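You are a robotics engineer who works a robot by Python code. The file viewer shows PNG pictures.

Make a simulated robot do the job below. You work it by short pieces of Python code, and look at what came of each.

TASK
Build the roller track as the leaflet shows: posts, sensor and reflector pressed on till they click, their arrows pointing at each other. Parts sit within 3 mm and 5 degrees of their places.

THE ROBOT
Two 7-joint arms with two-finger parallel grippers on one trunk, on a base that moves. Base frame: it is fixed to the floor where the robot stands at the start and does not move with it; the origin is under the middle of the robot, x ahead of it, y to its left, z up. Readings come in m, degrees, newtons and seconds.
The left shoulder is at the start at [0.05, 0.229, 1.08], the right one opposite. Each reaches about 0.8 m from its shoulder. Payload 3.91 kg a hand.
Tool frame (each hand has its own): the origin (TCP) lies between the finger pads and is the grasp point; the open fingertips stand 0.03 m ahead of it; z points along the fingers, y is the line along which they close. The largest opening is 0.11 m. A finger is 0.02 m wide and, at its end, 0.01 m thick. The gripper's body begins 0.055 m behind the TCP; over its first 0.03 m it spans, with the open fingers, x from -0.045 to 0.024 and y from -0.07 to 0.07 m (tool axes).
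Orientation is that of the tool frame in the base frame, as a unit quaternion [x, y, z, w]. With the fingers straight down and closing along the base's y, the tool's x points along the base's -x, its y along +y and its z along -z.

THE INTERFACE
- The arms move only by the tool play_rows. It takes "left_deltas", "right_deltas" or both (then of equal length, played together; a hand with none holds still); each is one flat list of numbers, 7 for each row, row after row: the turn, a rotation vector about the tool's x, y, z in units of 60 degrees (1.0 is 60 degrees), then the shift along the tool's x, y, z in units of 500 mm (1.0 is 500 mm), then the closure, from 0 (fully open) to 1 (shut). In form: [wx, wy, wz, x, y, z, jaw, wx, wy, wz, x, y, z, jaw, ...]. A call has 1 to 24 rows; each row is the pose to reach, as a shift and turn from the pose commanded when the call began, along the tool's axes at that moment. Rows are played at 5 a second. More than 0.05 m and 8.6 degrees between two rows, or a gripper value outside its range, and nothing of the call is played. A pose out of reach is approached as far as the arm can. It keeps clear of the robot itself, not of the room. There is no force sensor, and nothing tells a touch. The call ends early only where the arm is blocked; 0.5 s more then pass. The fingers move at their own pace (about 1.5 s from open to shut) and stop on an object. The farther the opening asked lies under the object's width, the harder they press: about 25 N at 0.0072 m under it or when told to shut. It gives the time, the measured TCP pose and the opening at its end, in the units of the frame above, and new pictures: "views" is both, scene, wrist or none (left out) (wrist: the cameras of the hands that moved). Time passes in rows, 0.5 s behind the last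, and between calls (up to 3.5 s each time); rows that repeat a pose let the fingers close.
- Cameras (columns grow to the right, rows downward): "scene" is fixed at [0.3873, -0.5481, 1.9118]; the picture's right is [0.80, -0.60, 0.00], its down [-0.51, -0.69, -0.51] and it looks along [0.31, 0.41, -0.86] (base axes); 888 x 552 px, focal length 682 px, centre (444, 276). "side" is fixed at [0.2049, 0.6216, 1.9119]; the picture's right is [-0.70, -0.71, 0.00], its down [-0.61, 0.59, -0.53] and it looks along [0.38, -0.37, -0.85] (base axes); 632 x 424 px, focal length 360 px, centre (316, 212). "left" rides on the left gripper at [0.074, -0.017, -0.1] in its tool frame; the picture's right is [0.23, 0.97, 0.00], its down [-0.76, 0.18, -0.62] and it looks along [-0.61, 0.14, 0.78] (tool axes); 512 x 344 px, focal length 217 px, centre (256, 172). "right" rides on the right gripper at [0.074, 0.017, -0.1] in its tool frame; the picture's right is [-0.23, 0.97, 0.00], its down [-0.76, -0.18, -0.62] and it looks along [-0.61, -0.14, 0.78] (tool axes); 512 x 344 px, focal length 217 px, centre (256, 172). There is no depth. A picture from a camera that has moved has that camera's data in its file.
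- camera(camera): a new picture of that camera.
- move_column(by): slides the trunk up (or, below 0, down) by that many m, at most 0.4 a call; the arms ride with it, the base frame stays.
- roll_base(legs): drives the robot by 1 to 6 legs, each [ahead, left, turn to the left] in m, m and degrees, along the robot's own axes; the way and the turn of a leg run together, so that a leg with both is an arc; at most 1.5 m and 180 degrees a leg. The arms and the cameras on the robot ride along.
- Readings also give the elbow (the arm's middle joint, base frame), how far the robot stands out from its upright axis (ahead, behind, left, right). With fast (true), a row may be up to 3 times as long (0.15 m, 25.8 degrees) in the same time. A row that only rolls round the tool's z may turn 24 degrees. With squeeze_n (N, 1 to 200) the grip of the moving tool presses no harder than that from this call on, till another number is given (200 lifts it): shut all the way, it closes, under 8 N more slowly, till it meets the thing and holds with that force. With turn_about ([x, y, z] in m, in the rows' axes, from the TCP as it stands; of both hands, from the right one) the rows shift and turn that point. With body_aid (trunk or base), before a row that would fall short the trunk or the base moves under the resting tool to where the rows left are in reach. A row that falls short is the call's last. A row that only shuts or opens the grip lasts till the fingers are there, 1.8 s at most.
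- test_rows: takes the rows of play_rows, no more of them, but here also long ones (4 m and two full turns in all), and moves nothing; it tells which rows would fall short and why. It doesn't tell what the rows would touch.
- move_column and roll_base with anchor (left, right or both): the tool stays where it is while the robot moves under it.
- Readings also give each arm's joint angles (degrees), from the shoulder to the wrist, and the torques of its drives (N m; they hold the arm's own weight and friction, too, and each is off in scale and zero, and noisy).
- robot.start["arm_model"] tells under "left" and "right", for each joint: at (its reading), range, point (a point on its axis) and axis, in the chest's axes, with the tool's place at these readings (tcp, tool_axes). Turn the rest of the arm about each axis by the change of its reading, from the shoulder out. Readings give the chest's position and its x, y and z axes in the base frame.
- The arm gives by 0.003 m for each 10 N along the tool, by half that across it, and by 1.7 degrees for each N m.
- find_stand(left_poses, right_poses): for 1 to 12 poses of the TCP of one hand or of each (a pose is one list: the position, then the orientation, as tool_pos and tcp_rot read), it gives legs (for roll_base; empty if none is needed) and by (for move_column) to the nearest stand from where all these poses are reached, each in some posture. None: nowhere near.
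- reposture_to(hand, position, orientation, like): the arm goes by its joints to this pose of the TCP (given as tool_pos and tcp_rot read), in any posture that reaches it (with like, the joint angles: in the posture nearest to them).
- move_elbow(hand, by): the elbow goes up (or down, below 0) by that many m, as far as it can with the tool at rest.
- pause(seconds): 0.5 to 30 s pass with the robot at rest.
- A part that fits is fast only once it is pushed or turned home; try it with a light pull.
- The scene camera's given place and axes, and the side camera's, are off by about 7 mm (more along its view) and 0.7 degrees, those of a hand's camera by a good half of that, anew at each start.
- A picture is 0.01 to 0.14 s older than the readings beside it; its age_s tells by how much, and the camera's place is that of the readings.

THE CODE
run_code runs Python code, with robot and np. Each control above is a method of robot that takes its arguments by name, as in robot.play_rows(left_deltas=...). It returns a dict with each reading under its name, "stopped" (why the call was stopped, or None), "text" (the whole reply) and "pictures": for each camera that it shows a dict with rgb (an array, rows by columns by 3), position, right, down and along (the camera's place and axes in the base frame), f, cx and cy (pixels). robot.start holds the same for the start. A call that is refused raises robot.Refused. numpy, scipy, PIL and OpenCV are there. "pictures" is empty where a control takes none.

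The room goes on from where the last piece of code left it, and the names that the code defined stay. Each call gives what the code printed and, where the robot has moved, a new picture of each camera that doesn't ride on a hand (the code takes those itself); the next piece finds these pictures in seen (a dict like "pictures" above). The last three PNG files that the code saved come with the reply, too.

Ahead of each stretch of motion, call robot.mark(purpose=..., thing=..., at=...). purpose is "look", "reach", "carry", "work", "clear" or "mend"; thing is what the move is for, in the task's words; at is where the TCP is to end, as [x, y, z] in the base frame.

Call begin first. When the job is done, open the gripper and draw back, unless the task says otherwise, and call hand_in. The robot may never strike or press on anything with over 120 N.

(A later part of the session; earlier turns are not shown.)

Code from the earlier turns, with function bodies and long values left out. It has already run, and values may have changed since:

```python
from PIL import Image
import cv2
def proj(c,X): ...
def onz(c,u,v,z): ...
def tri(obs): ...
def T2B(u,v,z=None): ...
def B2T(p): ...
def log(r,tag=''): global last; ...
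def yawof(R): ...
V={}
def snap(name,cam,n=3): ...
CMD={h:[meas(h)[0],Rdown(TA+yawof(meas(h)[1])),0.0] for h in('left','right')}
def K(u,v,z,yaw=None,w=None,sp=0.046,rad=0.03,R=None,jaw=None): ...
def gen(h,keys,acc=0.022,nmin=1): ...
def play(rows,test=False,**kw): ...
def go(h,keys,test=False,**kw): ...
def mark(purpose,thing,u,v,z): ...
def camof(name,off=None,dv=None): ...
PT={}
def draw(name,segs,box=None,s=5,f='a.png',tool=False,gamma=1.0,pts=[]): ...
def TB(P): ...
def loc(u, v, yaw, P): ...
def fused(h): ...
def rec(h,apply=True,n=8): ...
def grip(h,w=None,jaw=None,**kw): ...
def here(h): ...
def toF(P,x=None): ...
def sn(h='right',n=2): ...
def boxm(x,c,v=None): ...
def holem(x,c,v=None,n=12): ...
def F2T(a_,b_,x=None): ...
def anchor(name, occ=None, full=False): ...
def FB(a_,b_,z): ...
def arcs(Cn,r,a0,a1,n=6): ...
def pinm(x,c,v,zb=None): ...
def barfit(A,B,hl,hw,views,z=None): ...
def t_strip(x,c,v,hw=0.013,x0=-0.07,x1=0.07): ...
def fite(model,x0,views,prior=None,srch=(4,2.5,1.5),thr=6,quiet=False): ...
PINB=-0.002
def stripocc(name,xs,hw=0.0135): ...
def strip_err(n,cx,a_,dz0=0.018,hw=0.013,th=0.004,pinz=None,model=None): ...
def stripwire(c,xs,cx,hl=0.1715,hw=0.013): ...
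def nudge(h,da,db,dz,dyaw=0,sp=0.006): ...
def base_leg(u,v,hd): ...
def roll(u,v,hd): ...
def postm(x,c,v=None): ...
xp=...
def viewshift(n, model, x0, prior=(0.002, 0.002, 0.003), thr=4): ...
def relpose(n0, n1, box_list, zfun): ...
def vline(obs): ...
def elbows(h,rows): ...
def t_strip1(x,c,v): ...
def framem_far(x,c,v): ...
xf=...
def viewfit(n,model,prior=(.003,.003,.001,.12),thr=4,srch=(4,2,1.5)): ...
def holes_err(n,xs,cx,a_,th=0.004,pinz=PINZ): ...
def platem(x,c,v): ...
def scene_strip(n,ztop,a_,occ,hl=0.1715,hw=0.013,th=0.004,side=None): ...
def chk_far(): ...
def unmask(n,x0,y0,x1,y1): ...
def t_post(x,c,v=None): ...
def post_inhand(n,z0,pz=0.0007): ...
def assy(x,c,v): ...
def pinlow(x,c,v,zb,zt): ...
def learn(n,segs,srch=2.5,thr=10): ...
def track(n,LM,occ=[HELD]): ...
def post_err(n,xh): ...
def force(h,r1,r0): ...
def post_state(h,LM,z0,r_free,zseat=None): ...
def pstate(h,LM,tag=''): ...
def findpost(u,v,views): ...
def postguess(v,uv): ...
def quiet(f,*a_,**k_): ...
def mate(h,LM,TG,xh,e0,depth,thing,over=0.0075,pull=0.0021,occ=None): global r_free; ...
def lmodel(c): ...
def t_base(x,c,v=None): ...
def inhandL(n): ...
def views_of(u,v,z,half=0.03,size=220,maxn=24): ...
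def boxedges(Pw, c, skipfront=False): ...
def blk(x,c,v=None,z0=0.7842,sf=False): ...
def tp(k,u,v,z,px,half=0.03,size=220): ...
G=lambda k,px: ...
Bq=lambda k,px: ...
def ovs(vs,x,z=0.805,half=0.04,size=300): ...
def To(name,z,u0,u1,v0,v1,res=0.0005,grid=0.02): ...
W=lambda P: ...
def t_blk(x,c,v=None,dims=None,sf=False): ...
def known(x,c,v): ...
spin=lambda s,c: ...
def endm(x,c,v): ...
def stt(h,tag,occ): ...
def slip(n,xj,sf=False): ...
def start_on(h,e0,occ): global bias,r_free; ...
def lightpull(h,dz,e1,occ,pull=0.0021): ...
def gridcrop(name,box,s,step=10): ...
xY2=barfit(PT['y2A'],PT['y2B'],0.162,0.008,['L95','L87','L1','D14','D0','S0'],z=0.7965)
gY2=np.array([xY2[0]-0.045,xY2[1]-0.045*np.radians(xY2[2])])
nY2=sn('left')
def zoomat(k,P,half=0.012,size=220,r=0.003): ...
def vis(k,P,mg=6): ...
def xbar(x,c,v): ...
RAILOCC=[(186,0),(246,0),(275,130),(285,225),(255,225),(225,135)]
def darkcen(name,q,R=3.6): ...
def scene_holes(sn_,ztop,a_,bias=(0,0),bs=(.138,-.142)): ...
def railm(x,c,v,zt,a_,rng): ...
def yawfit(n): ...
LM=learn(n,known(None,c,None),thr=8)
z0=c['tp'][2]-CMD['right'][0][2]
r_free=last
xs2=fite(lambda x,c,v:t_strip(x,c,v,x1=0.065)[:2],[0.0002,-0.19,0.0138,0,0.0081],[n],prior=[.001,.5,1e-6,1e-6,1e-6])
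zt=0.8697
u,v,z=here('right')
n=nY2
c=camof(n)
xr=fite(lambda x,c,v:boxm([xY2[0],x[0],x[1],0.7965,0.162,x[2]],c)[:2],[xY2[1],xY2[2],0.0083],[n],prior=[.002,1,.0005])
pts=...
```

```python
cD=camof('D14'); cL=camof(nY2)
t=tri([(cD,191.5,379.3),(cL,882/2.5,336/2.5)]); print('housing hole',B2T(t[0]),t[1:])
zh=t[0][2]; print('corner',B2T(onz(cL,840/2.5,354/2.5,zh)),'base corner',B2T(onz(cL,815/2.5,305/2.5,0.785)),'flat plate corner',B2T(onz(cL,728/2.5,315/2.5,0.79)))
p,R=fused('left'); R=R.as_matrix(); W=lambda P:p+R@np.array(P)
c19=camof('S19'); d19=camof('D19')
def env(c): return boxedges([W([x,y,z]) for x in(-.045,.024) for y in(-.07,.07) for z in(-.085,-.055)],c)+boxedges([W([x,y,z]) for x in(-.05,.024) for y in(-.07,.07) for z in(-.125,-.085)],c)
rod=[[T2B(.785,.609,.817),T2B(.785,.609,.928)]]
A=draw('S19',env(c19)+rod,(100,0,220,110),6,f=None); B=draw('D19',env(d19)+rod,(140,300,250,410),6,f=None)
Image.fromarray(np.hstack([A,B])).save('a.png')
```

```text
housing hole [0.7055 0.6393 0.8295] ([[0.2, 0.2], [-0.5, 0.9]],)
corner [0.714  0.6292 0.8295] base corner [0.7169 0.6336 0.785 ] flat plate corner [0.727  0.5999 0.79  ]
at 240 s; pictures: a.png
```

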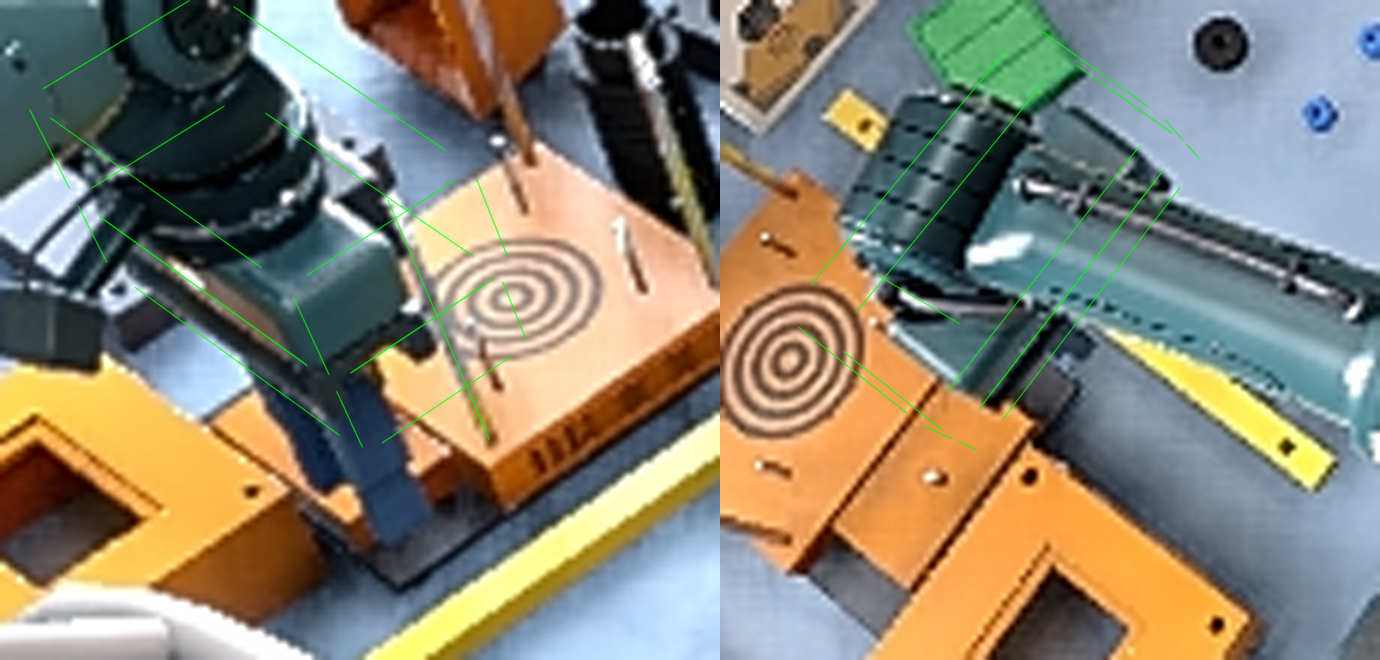

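```python
mark('reach','second yellow rail',*gY2,0.8114)
u,v,z=here('left'); print(u,v,z,yawof(CMD['left'][1]))
go('left',[K(u,v+0.0002,0.835,0.3,sp=0.03,rad=0.01),K(u,v+0.0002,0.8113,0.3,w=0.023,sp=0.014)])
grip('left',jaw=1.0); rec('left',False)
n=sn('left'); print(n); c=camof(n); print(B2T(c['tp'])); nG2=n
xs=fite(lambda x,c,v:t_strip(x,c,v,x1=0.065),[0,0,B2T(c['tp'])[2]-0.7962,0,0.0083],[n],prior=[.002,1,.0005,.1,.0005]); print(xs)
cx2=(c['tR'].T@(T2B(xY2[0],xY2[1],0.7962)-c['tp']))[0]; print('centre at tool x',cx2)
pts=[]
for k in['w2','w3','w4']: pts+=list(holem([*B2T(PT[k]),0.004],c,None,12))
pts+=list(holem([*B2T(t[0]),0.004],c,None,12))
draw(n,list(t_strip(xs,c,None))+pts,(0,0,512,344),2.5,'l.png');None
```

```text
0.7166216074276629 0.5660335171143333 0.8853187547713176 0.36967295859426486
l 4 rows t=241.3 T [0.7164 0.5671 0.8114] yaw 0.21 err mm [-0.2  0.8  0.1] deg [ 0.13  0.1  -0.09] w 0.0224
l 1 rows t=242.1 T [0.7164 0.5671 0.8115] yaw 0.21 err mm [-0.2  0.8  0.2] deg [ 0.13  0.1  -0.09] w 0.0153
 fused err mm [-0.8  0.2  0.9] deg [ 0.14  0.03 -0.05] corr [-0.1  0.   0.3] [ 0.05 -0.01 -0.  ]
L122
[0.7158 0.5664 0.8122]
{'L122': (90, 0.08)}
[-0.0002 -0.1372  0.016   0.0097  0.0082]
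centre at tool x -0.045796410030368405
at 242 s; pictures: scene, side, l.png
```

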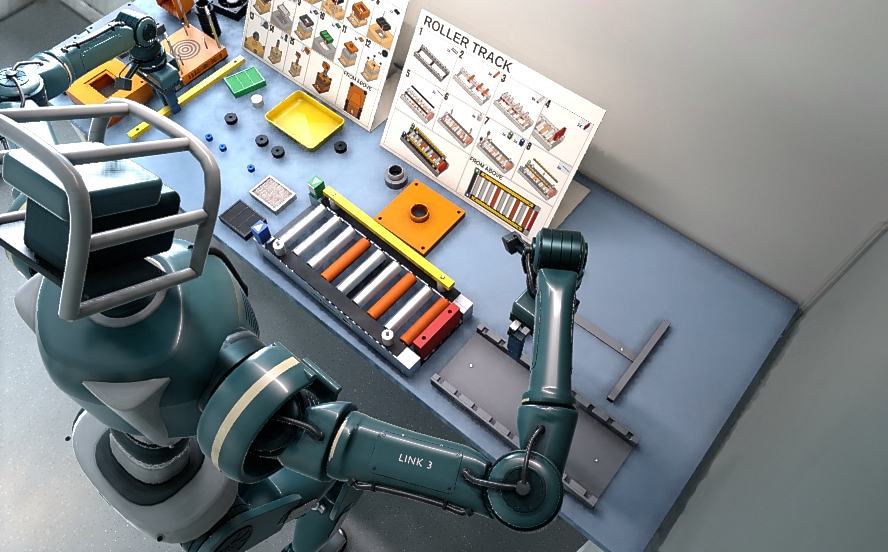

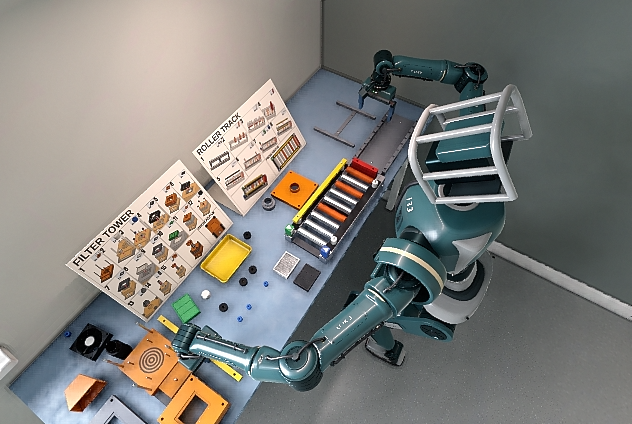

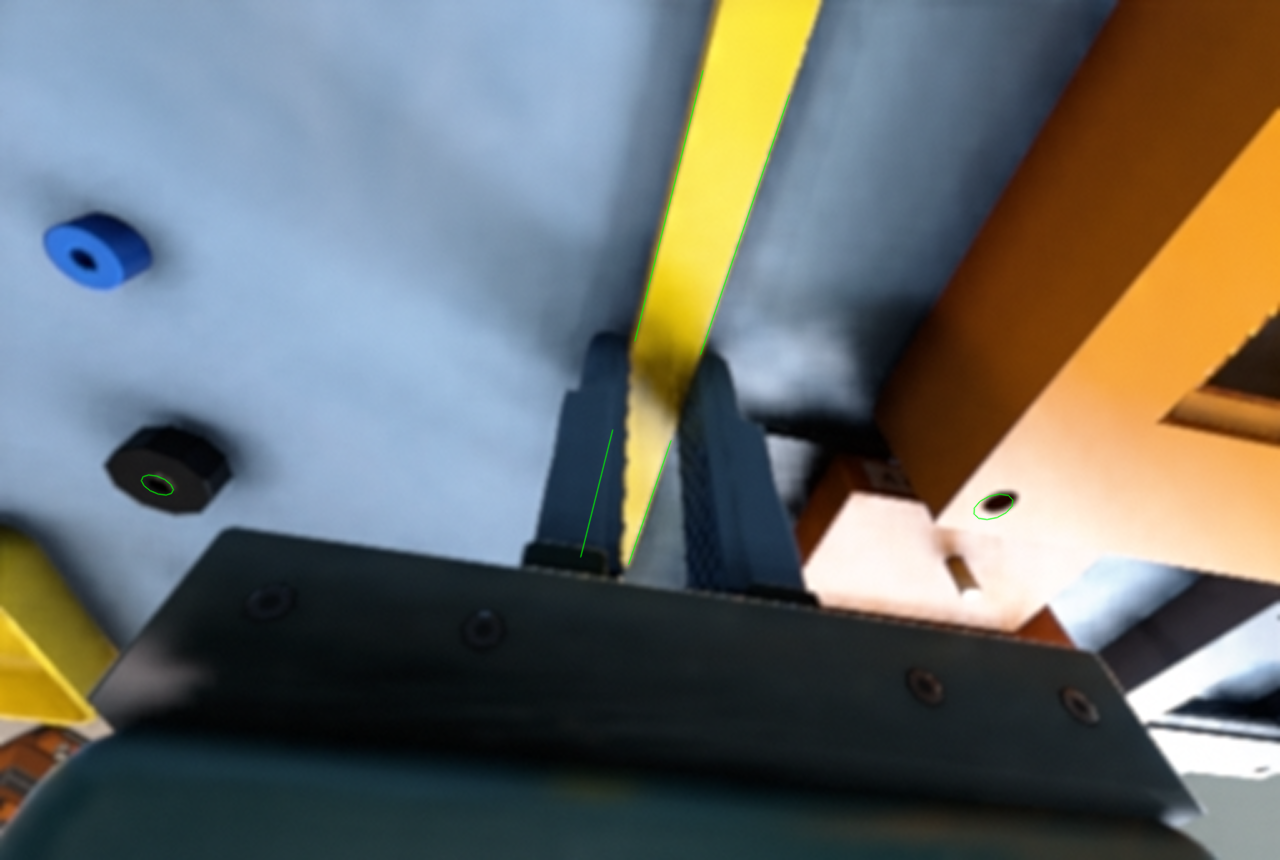

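```python
cx2=-0.0453
RN=F2T(-.072,PINB-cx2); print(RN)
mark('carry','second yellow rail',*RN,0.885)
u,v,z=here('left')
go('left',[K(u,v-0.004,0.875,sp=0.022)])
n=sn('left'); c=camof(n); snap('S20','scene',3); snap('D20','side',3); print(n,B2T(c['tp']))
xs2=fite(lambda x,c,v:t_strip(x,c,v,x1=0.065),xs,[n],prior=[.002,1,.001,2,.0001]); print(xs2)
def railw(c,xs,cx,cam):
    return boxedges([c['tp']+c['tR']@[cx+x,xs[0]+y+(cx+x)*np.radians(xs[1]),0.0155+zz] for x in(-.162,.162) for y in(-.008,.008) for zz in(0.012,0)],cam)
A=draw('S20',railw(c,xs,cx2,camof('S20')),(100,20,260,140),5,f=None); B=draw('D20',railw(c,xs,cx2,camof('D20')),(135,295,255,415),5,f=None)
Image.fromarray(np.hstack([A,B])).save('a.png')
```

```text
[ 0.5956 -0.0264]
l 4 rows t=243.3 T [0.7156 0.5633 0.8757] yaw 0.21 err mm [-1.   1.   0.7] deg [ 0.13  0.1  -0.09] w 0.0153
L123 [0.7163 0.5634 0.8762]
{'L123': (86, 0.11)}
[-0.0003  0.254   0.0156  1.8687  0.0083]
at 243 s; pictures: scene, side, a.png
```

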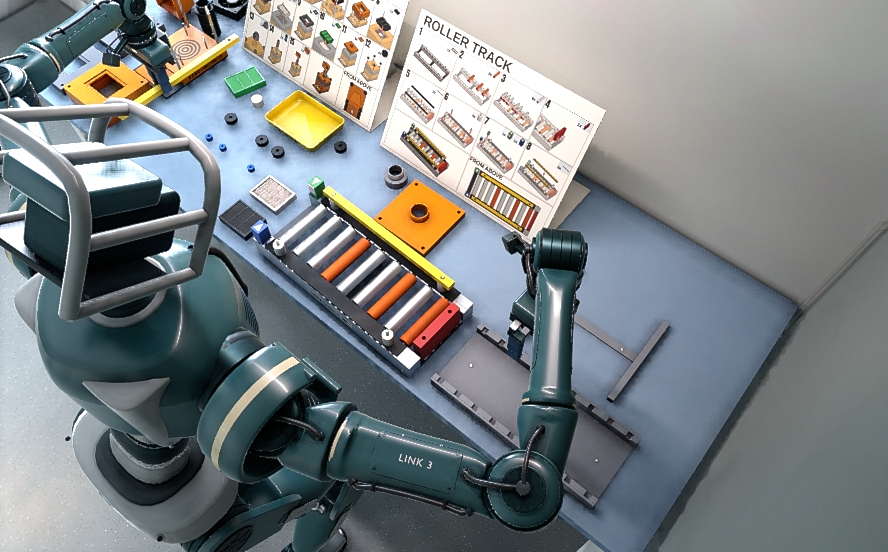

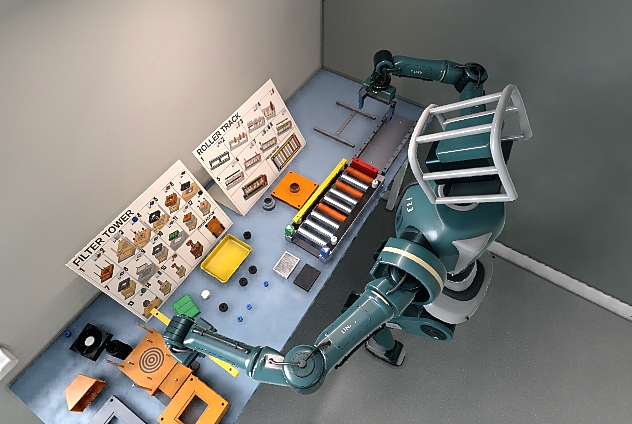

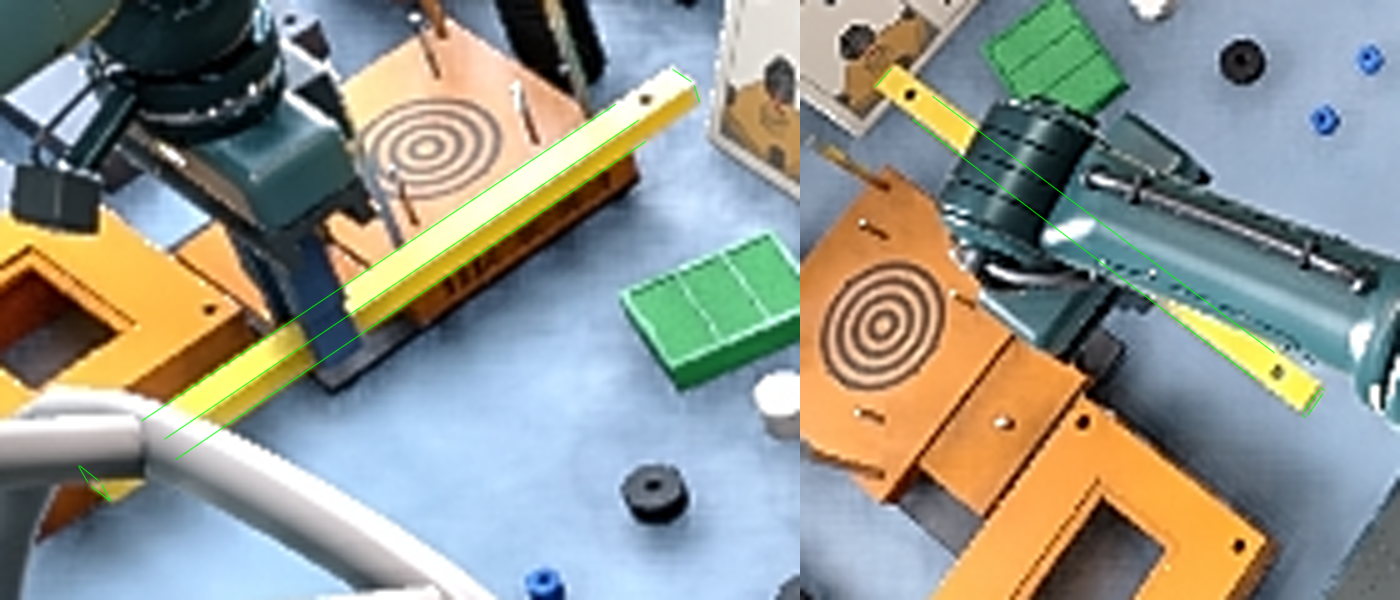

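```python
Xf=c['tp']+c['tR']@[cx2-0.14,0.0002,0.0155]; Xn=c['tp']+c['tR']@[cx2+0.14,-0.0004,0.0155]
qS=darkcen('S20',proj(camof('S20'),Xf),2.4); qD=darkcen('D20',proj(camof('D20'),Xf),1.8)
tt=tri([(camof('S20'),*qS),(camof('D20'),*qD)]); print('far hole, tool frame',(c['tR'].T@(tt[0]-c['tp'])*1000).round(1),tt[1:])
u,v,z=here('left')
ks=[K(u-0.004,v-0.05,0.935,-2,rad=0.035,sp=0.04),K(RN[0]+0.012,RN[1]+0.10,0.94,-88,rad=0.05,sp=0.04),K(RN[0],RN[1]+0.006,0.935,-90+xf[2]-0.15,rad=0.02,sp=0.035),K(*RN,0.9045,-90+xf[2]-0.15,sp=0.018)]
rows=gen('left',ks)
for p_,R_,j_ in rows[::2]+[rows[-1]]: print(B2T(p_).round(3),'far end',B2T(p_+R_.apply([cx2-.162,0,.0275])).round(3),'near end',B2T(p_+R_.apply([cx2+.162,0,.0275])).round(3))
play({'left':rows},True)
```

```text
far hole, tool frame [-185.3   -1.2   14. ] ([[0.1, -0.1], [0.1, 0.1]],)
[0.715 0.548 0.892] far end [0.923 0.547 0.865] near end [0.599 0.549 0.865]
[0.707 0.487 0.935] far end [0.912 0.462 0.907] near end [0.591 0.501 0.907]
[0.69  0.416 0.936] far end [0.883 0.342 0.909] near end [0.581 0.458 0.909]
[0.673 0.345 0.937] far end [0.843 0.226 0.909] near end [0.577 0.411 0.909]
[0.656 0.274 0.938] far end [0.792 0.118 0.91 ] near end [0.579 0.361 0.91 ]
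[0.638 0.203 0.939] far end [0.733 0.018 0.911] near end [0.585 0.306 0.911]
[0.621 0.131 0.939] far end [ 0.669 -0.07   0.912] near end [0.595 0.245 0.912]
[0.606 0.058 0.939] far end [ 0.615 -0.149  0.911] near end [0.601 0.175 0.911]
[ 0.597 -0.009  0.935] far end [ 0.595 -0.217  0.907] near end [0.598 0.107 0.907]
[ 0.596 -0.026  0.904] far end [ 0.592 -0.234  0.877] near end [0.598 0.09  0.877]
[ 0.596 -0.026  0.904] far end [ 0.592 -0.234  0.877] near end [0.598 0.09  0.877]
19 rows every row is in reach
at 243 s; pictures: scene, side
```

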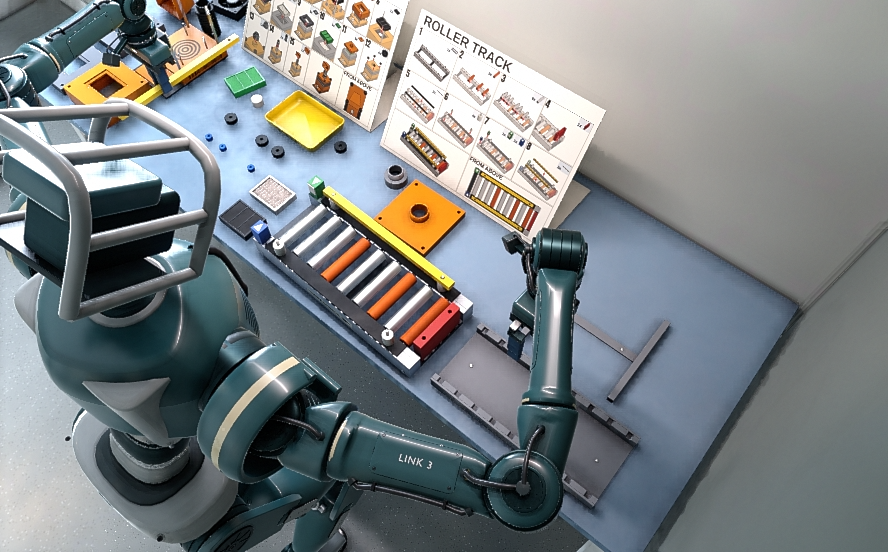

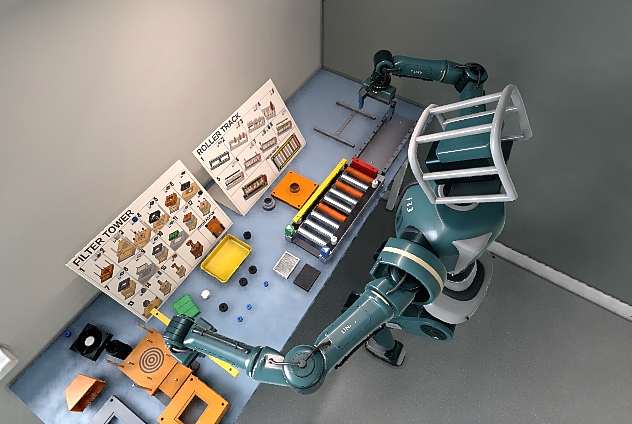

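```python
ks[-1]=K(*RN,0.9055,-90+xf[2]-0.15,sp=0.016)
go('left',ks)
rec('left'); n=sn('left'); print(n); c=camof(n); print(B2T(c['tp'])); snap('S21','scene',6); snap('D21','side',6)
draw(n,list(known(None,c,None))+list(t_strip(xs,c,None)),(0,0,512,344),2.5,'l.png')
A=draw('S21',railw(c,xs,cx2,camof('S21')),(245,205,425,360),5,f=None); B=draw('D21',railw(c,xs,cx2,camof('D21')),(305,165,395,265),775/100,f=None)
Image.fromarray(np.hstack([A,B[:775]])).save('a.png')
```

```text
l 19 rows t=247.6 T [ 0.5952 -0.0247  0.9062] yaw -90.91 err mm [-0.4  1.7  0.7] deg [-0.16  0.02  0.13] w 0.0153
 fused err mm [0.2 1.7 1.2] deg [-0.16  0.03  0.14] corr [0.1 0.2 0.2] [0.03 0.01 0.01]
L124
[ 0.5959 -0.0247  0.9067]
at 248 s; pictures: scene, side, l.png, a.png
```

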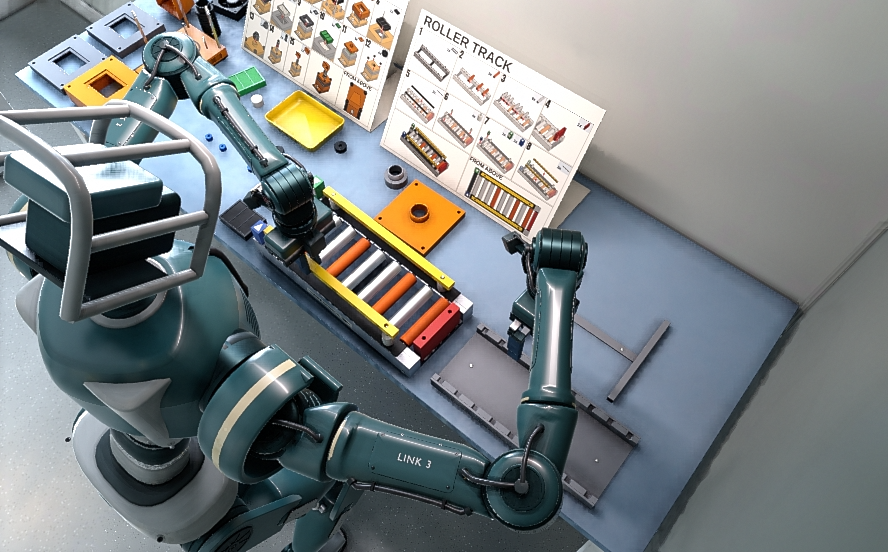

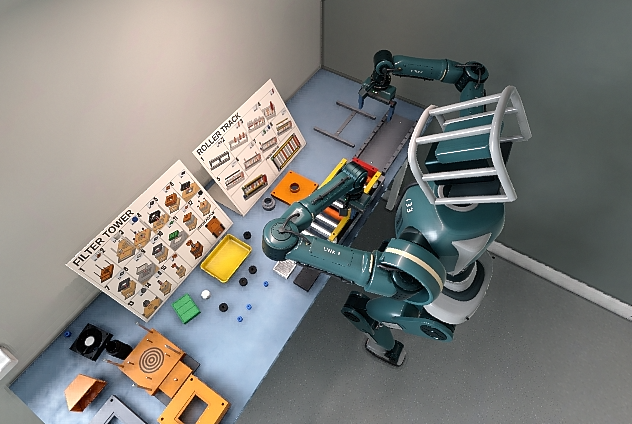

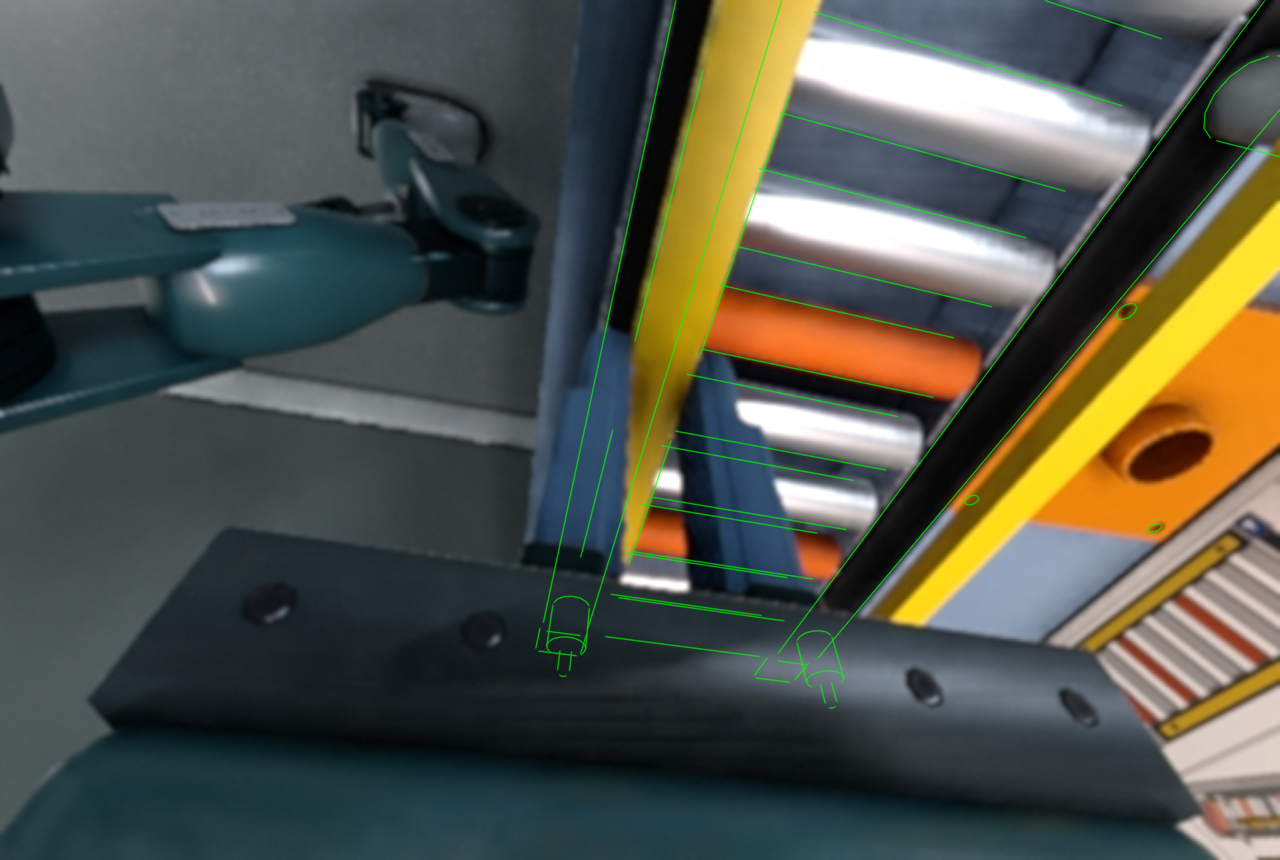

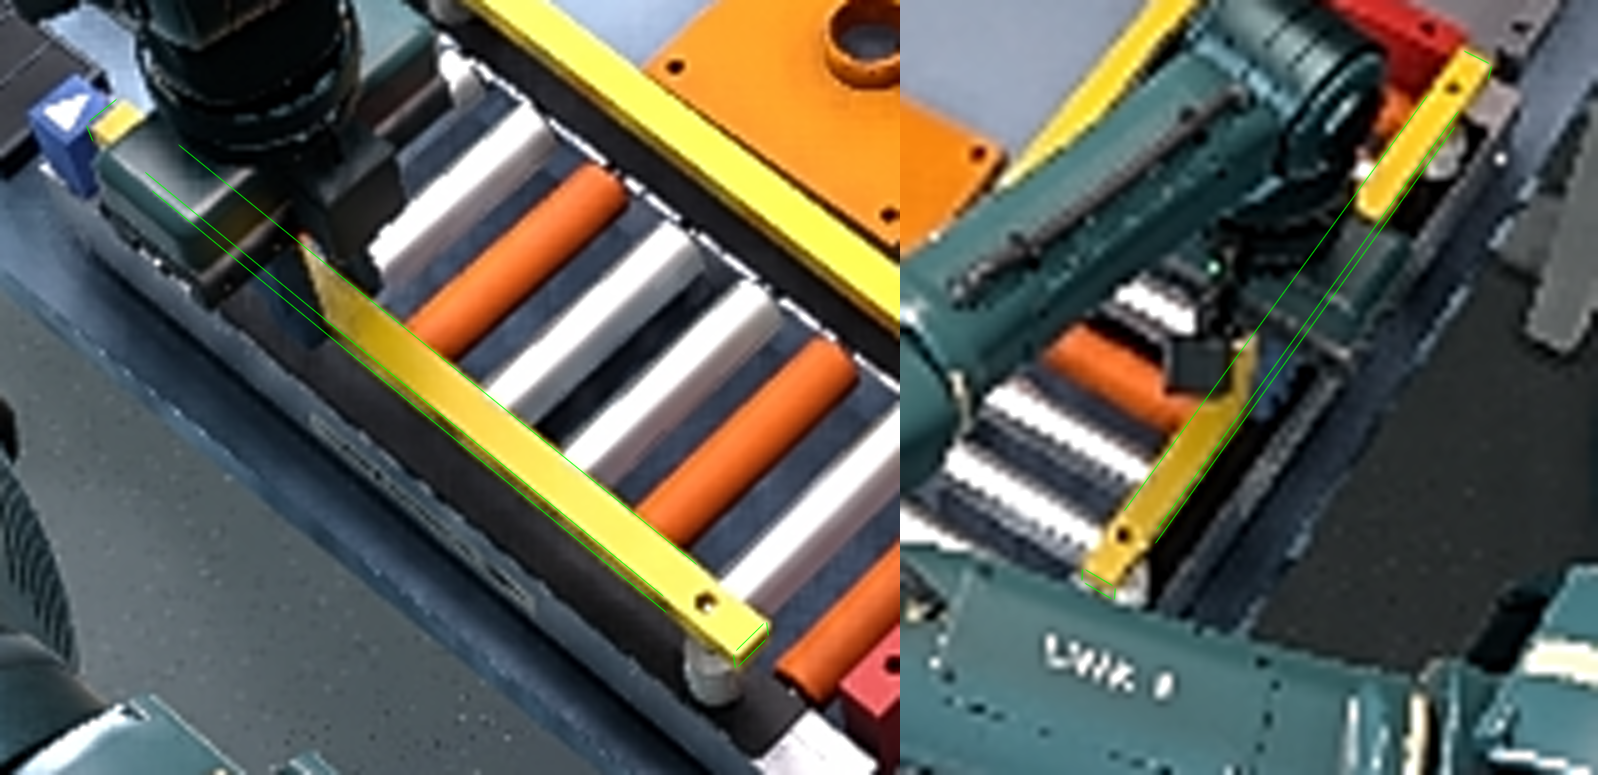

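```python
for vv in['S19','D19']:
    for ab in[(-.072,.138),(-.072,-.142)]:
        xx=fite(lambda x,c,v_:postm([x[0],x[1],0.834,*xp[3:]],c),F2T(*ab),[vv],prior=[.003,.003],srch=(2,1.5),quiet=True); print(vv,ab,((toF(T2B(*xx,0.83))[:2]-ab)*1000).round(1))
print('hand:'); xs1=fite(lambda x,c,v:t_strip([x[0],x[1],0.0155,0,0.0082],c,v,x1=0.065),[0,0],[n],prior=[.001,.5]); print(xs1)
holes_err(n,[xs1[0],xs1[1],0.0155],cx2,-0.072,0.012,0.872-xf[3])
RAILOCCL=[(280,0),(334,0),(290,140),(256,235),(245,235),(248,135)]
V[n]['occ']=[RAILOCCL]; print('view err',yawfit(n))
print('FL post',toF(T2B(*fite(lambda x,c,v_:postm([x[0],x[1],0.834,*xp[3:]],c)[:8],F2T(.072,.138),[n],prior=[.003,.003]),0.83)))
zt=c['tp'][2]-0.0155
for b_ in(.138,-.142):
    q=darkcen('D21',proj(camof('D21'),FB(-.072,b_,zt)),1.7); print('side',b_,((toF(onz(camof('D21'),*q,zt))[:2]-[-.072,b_])*1000).round(1))
def railm2(x,c,v):
    u,v_=F2T(-.072+x[0],PINB+x[1]); w=.008+x[3]; L=.162+x[3]
    o=[[[w,-.158,zt],[w,.02,zt]],[[-w,-.158,zt-.012],[-w,.02,zt-.012]],[[-.006,-L,zt-.012],[.006,-L,zt-.012]],[[-.006,L,zt],[.006,L,zt]]]
    return loc(u,v_,xf[2]+x[2],np.array(o))
xx=fite(railm2,[0,0.001,0,0],['S21'],prior=[.003,.003,1,.001],srch=(2,1.5,1.25)); print('scene',xx)
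Image.fromarray(np.vstack([np.hstack([zoomat('S21',FB(-.072,-.142,zt),0.03,400,0.0039),zoomat('D21',FB(-.072,-.142,zt),0.03,400,0.0039),zoomat('D21',FB(-.072,.138,zt),0.03,400,0.0039)]),np.hstack([zoomat('S19',FB(-.072,-.142,0.8577),0.03,400,0.01),zoomat('D19',FB(-.072,-.142,0.8577),0.03,400,0.01),zoomat('D19',FB(-.072,.138,0.8577),0.03,400,0.01)])])).save('a.png')
```

```text
S19 (-0.072, 0.138) [-0.4 -1. ]
S19 (-0.072, -0.142) [-0.2 -0.7]
D19 (-0.072, 0.138) [0.3 1. ]
D19 (-0.072, -0.142) [1.6 0.7]
hand:
{'L124': (53, 0.15)}
[-0.0003 -0.1147]
left hole-pin mm [-0.3  1.6  6.9]
right hole-pin mm [0.2 1.6 7.7]
mean [-0.1  1.6  7.3] yaw err 0.11
{'L124': (341, 0.39)}
view err [-0.0001  0.0006  0.1114]
{'L124': (28, 0.34)}
FL post [0.072  0.1389 0.83  ]
side 0.138 [1.8 1.6]
side -0.142 [0.9 1.1]
{'S21': (50, 0.1)}
scene [ 0.0004 -0.0008  0.1075  0.    ]
at 248 s; pictures: a.png
```

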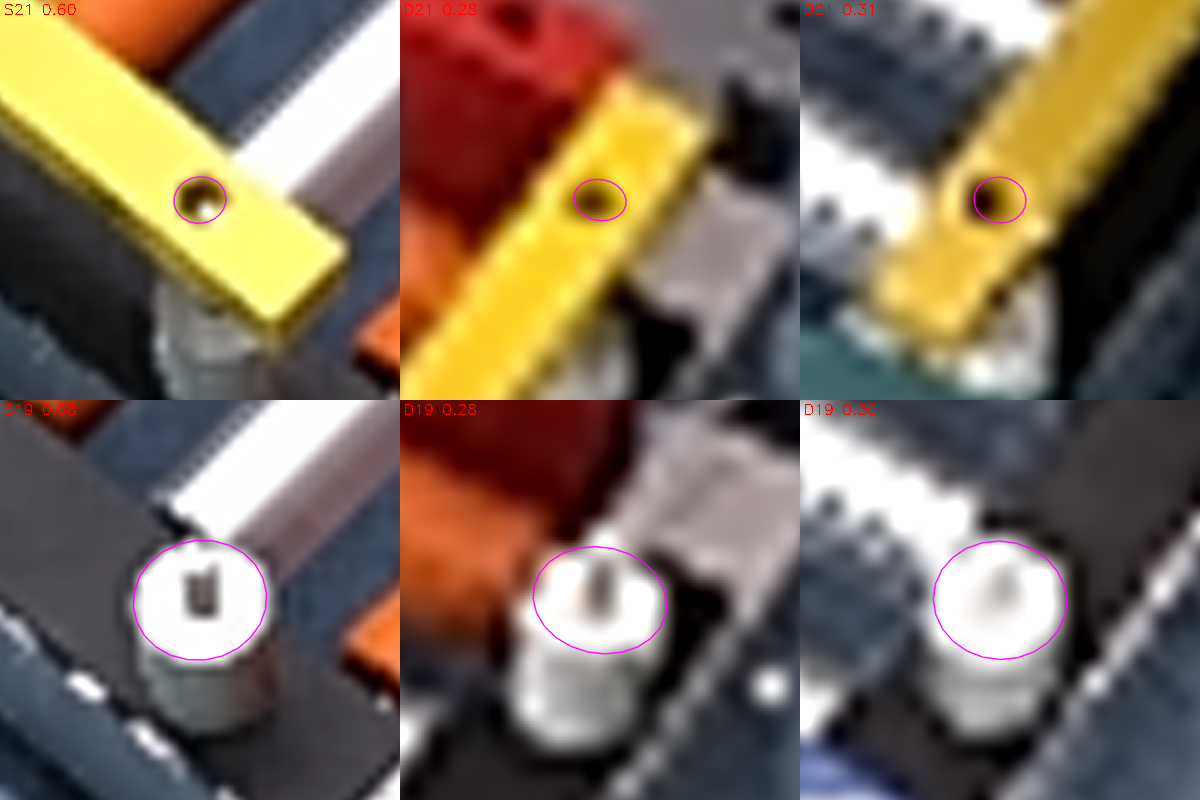

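```python
V[n]['occ']=[RAILOCCL]; LM=learn(n,known(None,c,None),thr=8); z0=c['tp'][2]-CMD['left'][0][2]; r_free=last; tp0=B2T(c['tp'])
go('left',[nudge('left',-.0003,-.0005,-0.004,0,0.005),nudge('left',-.0003,-.0005,-0.0135,0,0.004)])
n=sn('left'); track(n,LM,[RAILOCCL]); c=camof(n); print(B2T(c['tp']),((B2T(c['tp'])-tp0)*1000).round(1),'over cmd %.1f (was %.1f)'%((c['tp'][2]-CMD['left'][0][2])*1000,z0*1000),force('left',last,r_free))
snap('S22','scene',4); snap('D22','side',4); zt=c['tp'][2]-0.0155
Image.fromarray(np.hstack([zoomat('S22',FB(-.072,-.142,zt),0.03,400,0.0039),zoomat('D22',FB(-.072,-.142,zt),0.03,400,0.0039),zoomat('D22',FB(-.072,.138,zt),0.03,400,0.0039)])).save('a.png')
A=draw('S22',railw(c,xs,cx2,camof('S22')),(245,205,425,360),5,f='b.png')
```

```text
l 4 rows t=248.9 T [ 0.5963 -0.0267  0.8922] yaw -90.91 err mm [0.8 0.  0. ] deg [-0.2   0.01  0.12] w 0.0153
{'L125': (590, 0.18)}
L125 view error [ 0.5 -0.6 -0.8] -0.04
[ 0.5956 -0.0261  0.8934] [ -0.2  -1.4 -13.3] over cmd 1.3 (was 1.0) (array([ 0.1, -0.1,  0.5]), array([ 0.29, -0.21, -0.24,  0.01, -0.  ,  0.03, -0.01]))
at 249 s; pictures: scene, side, a.png, b.png
```

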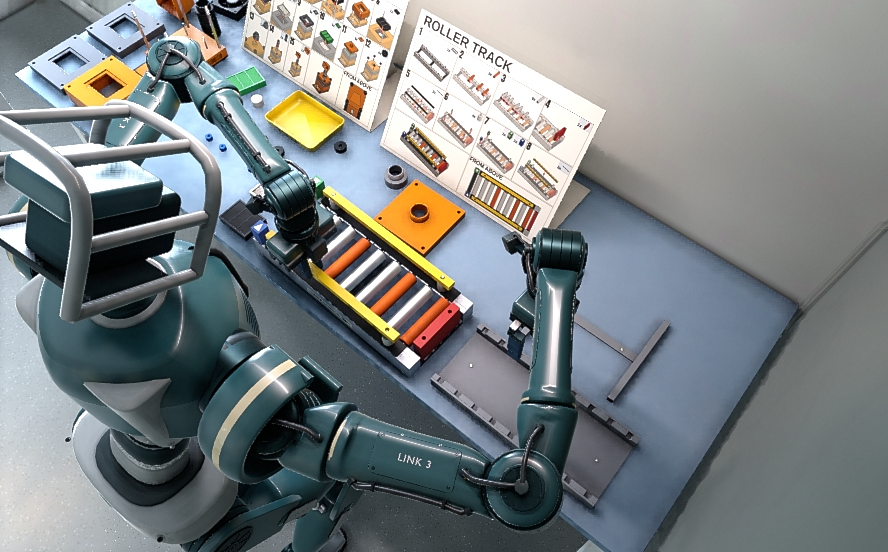

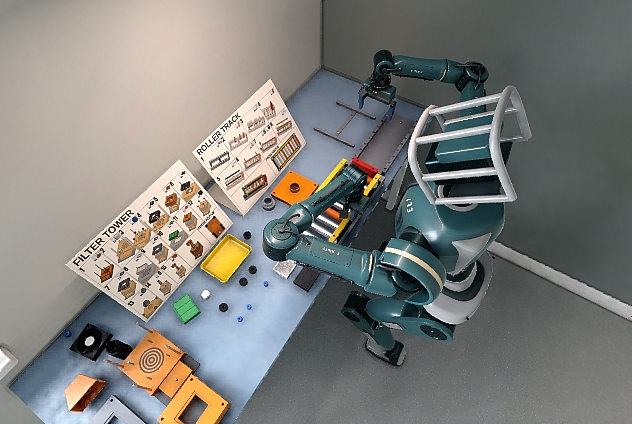

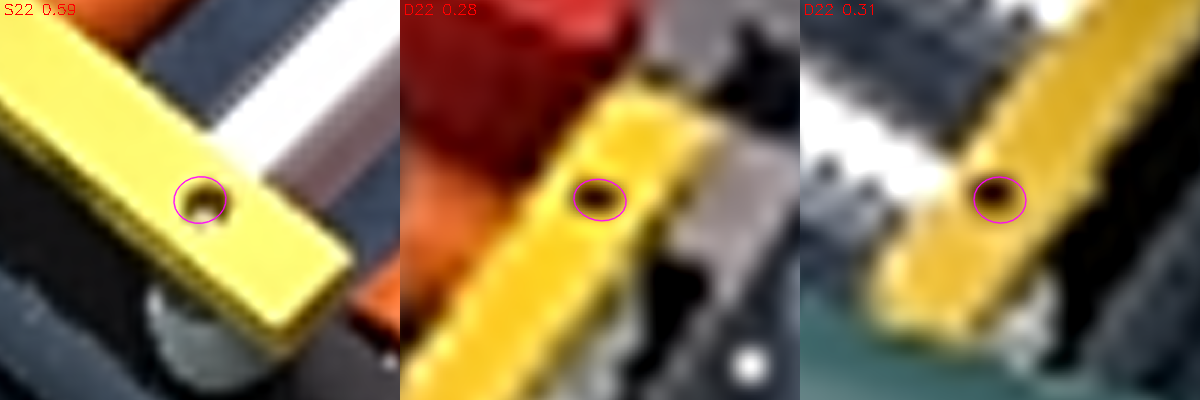

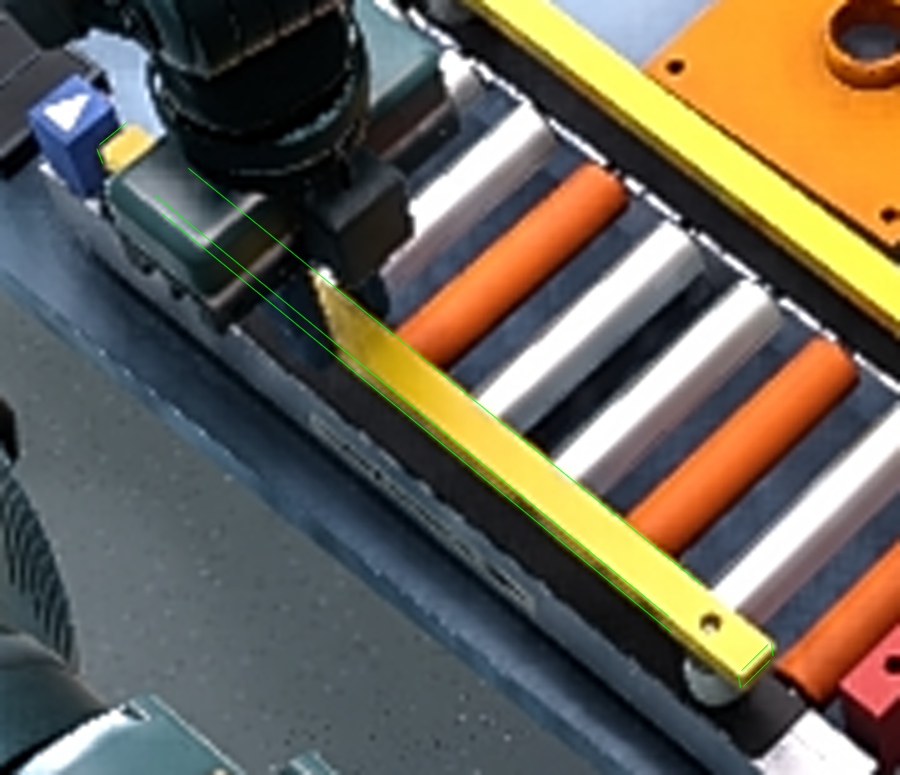

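```python
go('left',[nudge('left',0,0.0003,-0.009,0,0.004)])
n=sn('left'); track(n,LM,[RAILOCCL]); c=camof(n); print(B2T(c['tp']),'over cmd %.1f'%((c['tp'][2]-CMD['left'][0][2])*1000),force('left',last,r_free))
snap('S23','scene',4); snap('D23','side',4); zt=0.8697
Image.fromarray(np.hstack([zoomat('S23',FB(-.072,-.142,zt),0.03,400,0.0039),zoomat('D23',FB(-.072,-.142,zt),0.03,400,0.0039),zoomat('D23',FB(-.072,.138,zt),0.03,400,0.0039)])).save('a.png')
```

```text
l 3 rows t=249.9 T [ 0.595  -0.0266  0.8848] yaw -90.91 err mm [-0.5 -0.2  1.6] deg [-0.12 -0.08  0.12] w 0.0153
{'L126': (540, 0.19)}
L126 view error [-0.5 -0.4 -0.2] -0.11
[ 0.5954 -0.0262  0.885 ] over cmd 1.8 (array([-0.1, -0.2,  4. ]), array([-0.08,  0.15,  0.05, -0.  ,  0.07,  0.13, -0.14]))
at 250 s; pictures: scene, side, a.png
```

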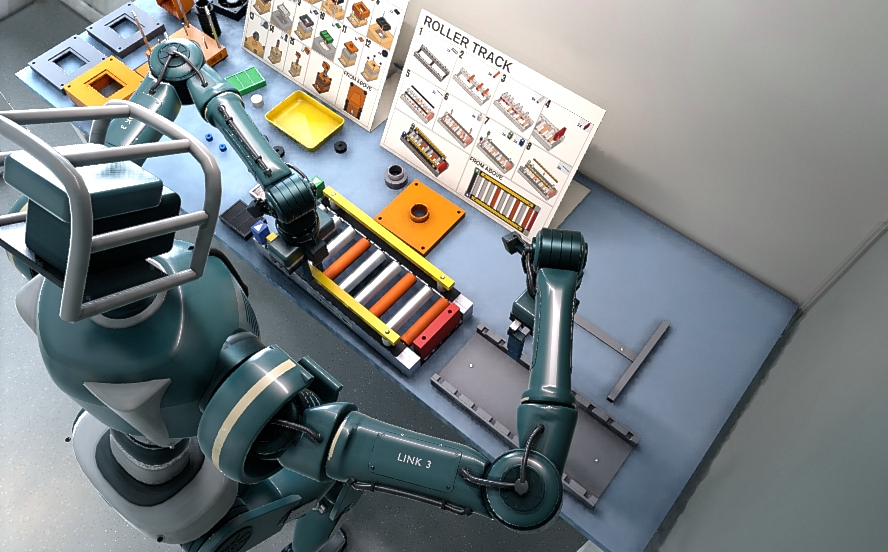

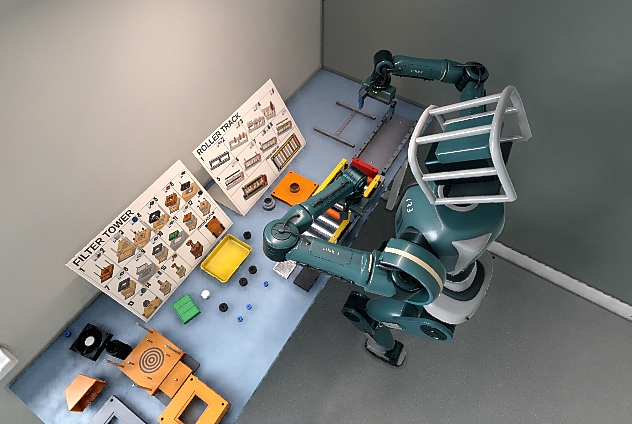

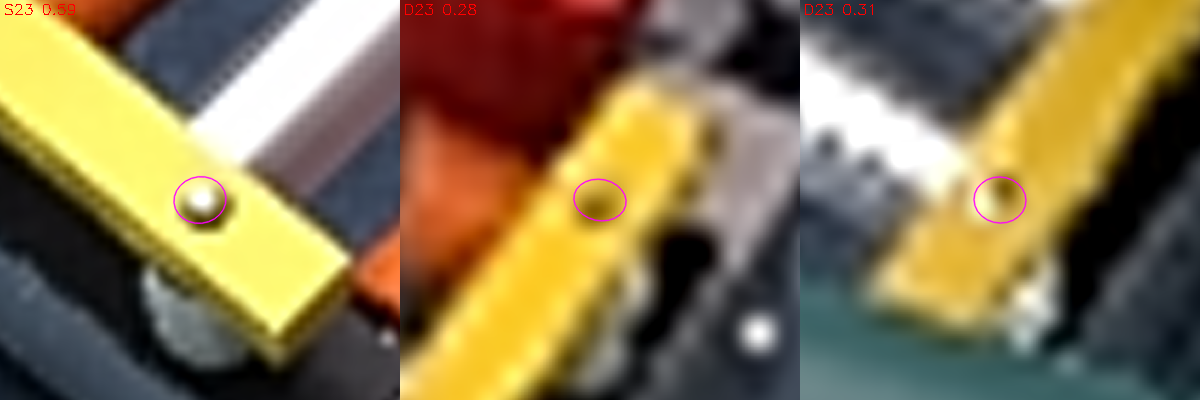

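```python
u,v,z=here('left')
mark('clear','second yellow rail',0.665,0.235,1.02)
grip('left',w=0.028)
go('left',[K(u,v,0.94,rad=0.015,sp=0.03),K(0.665,0.235,1.02,w=0.11)])
nF=sn('left',4); nR=sn('right',4); snap('S24','scene',6); snap('D24','side',6)
Image.fromarray(cv2.resize(V['S24']['rgb'][160:385,240:490],None,fx=5,fy=5,interpolation=cv2.INTER_CUBIC)).save('s.png')
Image.fromarray(cv2.resize(V[nF]['rgb'],None,fx=2.5,fy=2.5,interpolation=cv2.INTER_CUBIC)).save('l.png')
Image.fromarray(cv2.resize(V['D24']['rgb'][140:275,270:400],None,fx=7,fy=7,interpolation=cv2.INTER_CUBIC)).save('d.png')
```

```text
l 1 rows t=250.5 T [ 0.5957 -0.0266  0.8816] yaw -90.91 err mm [ 0.2 -0.1 -1.6] deg [-0.12 -0.08  0.12] w 0.0282
l 9 rows t=252.9 T [0.6664 0.2374 1.0188] yaw -90.98 err mm [ 1.4  2.4 -1.2] deg [-0.12 -0.08  0.05] w 0.1098
at 253 s; pictures: scene, side, s.png, l.png, d.png
```

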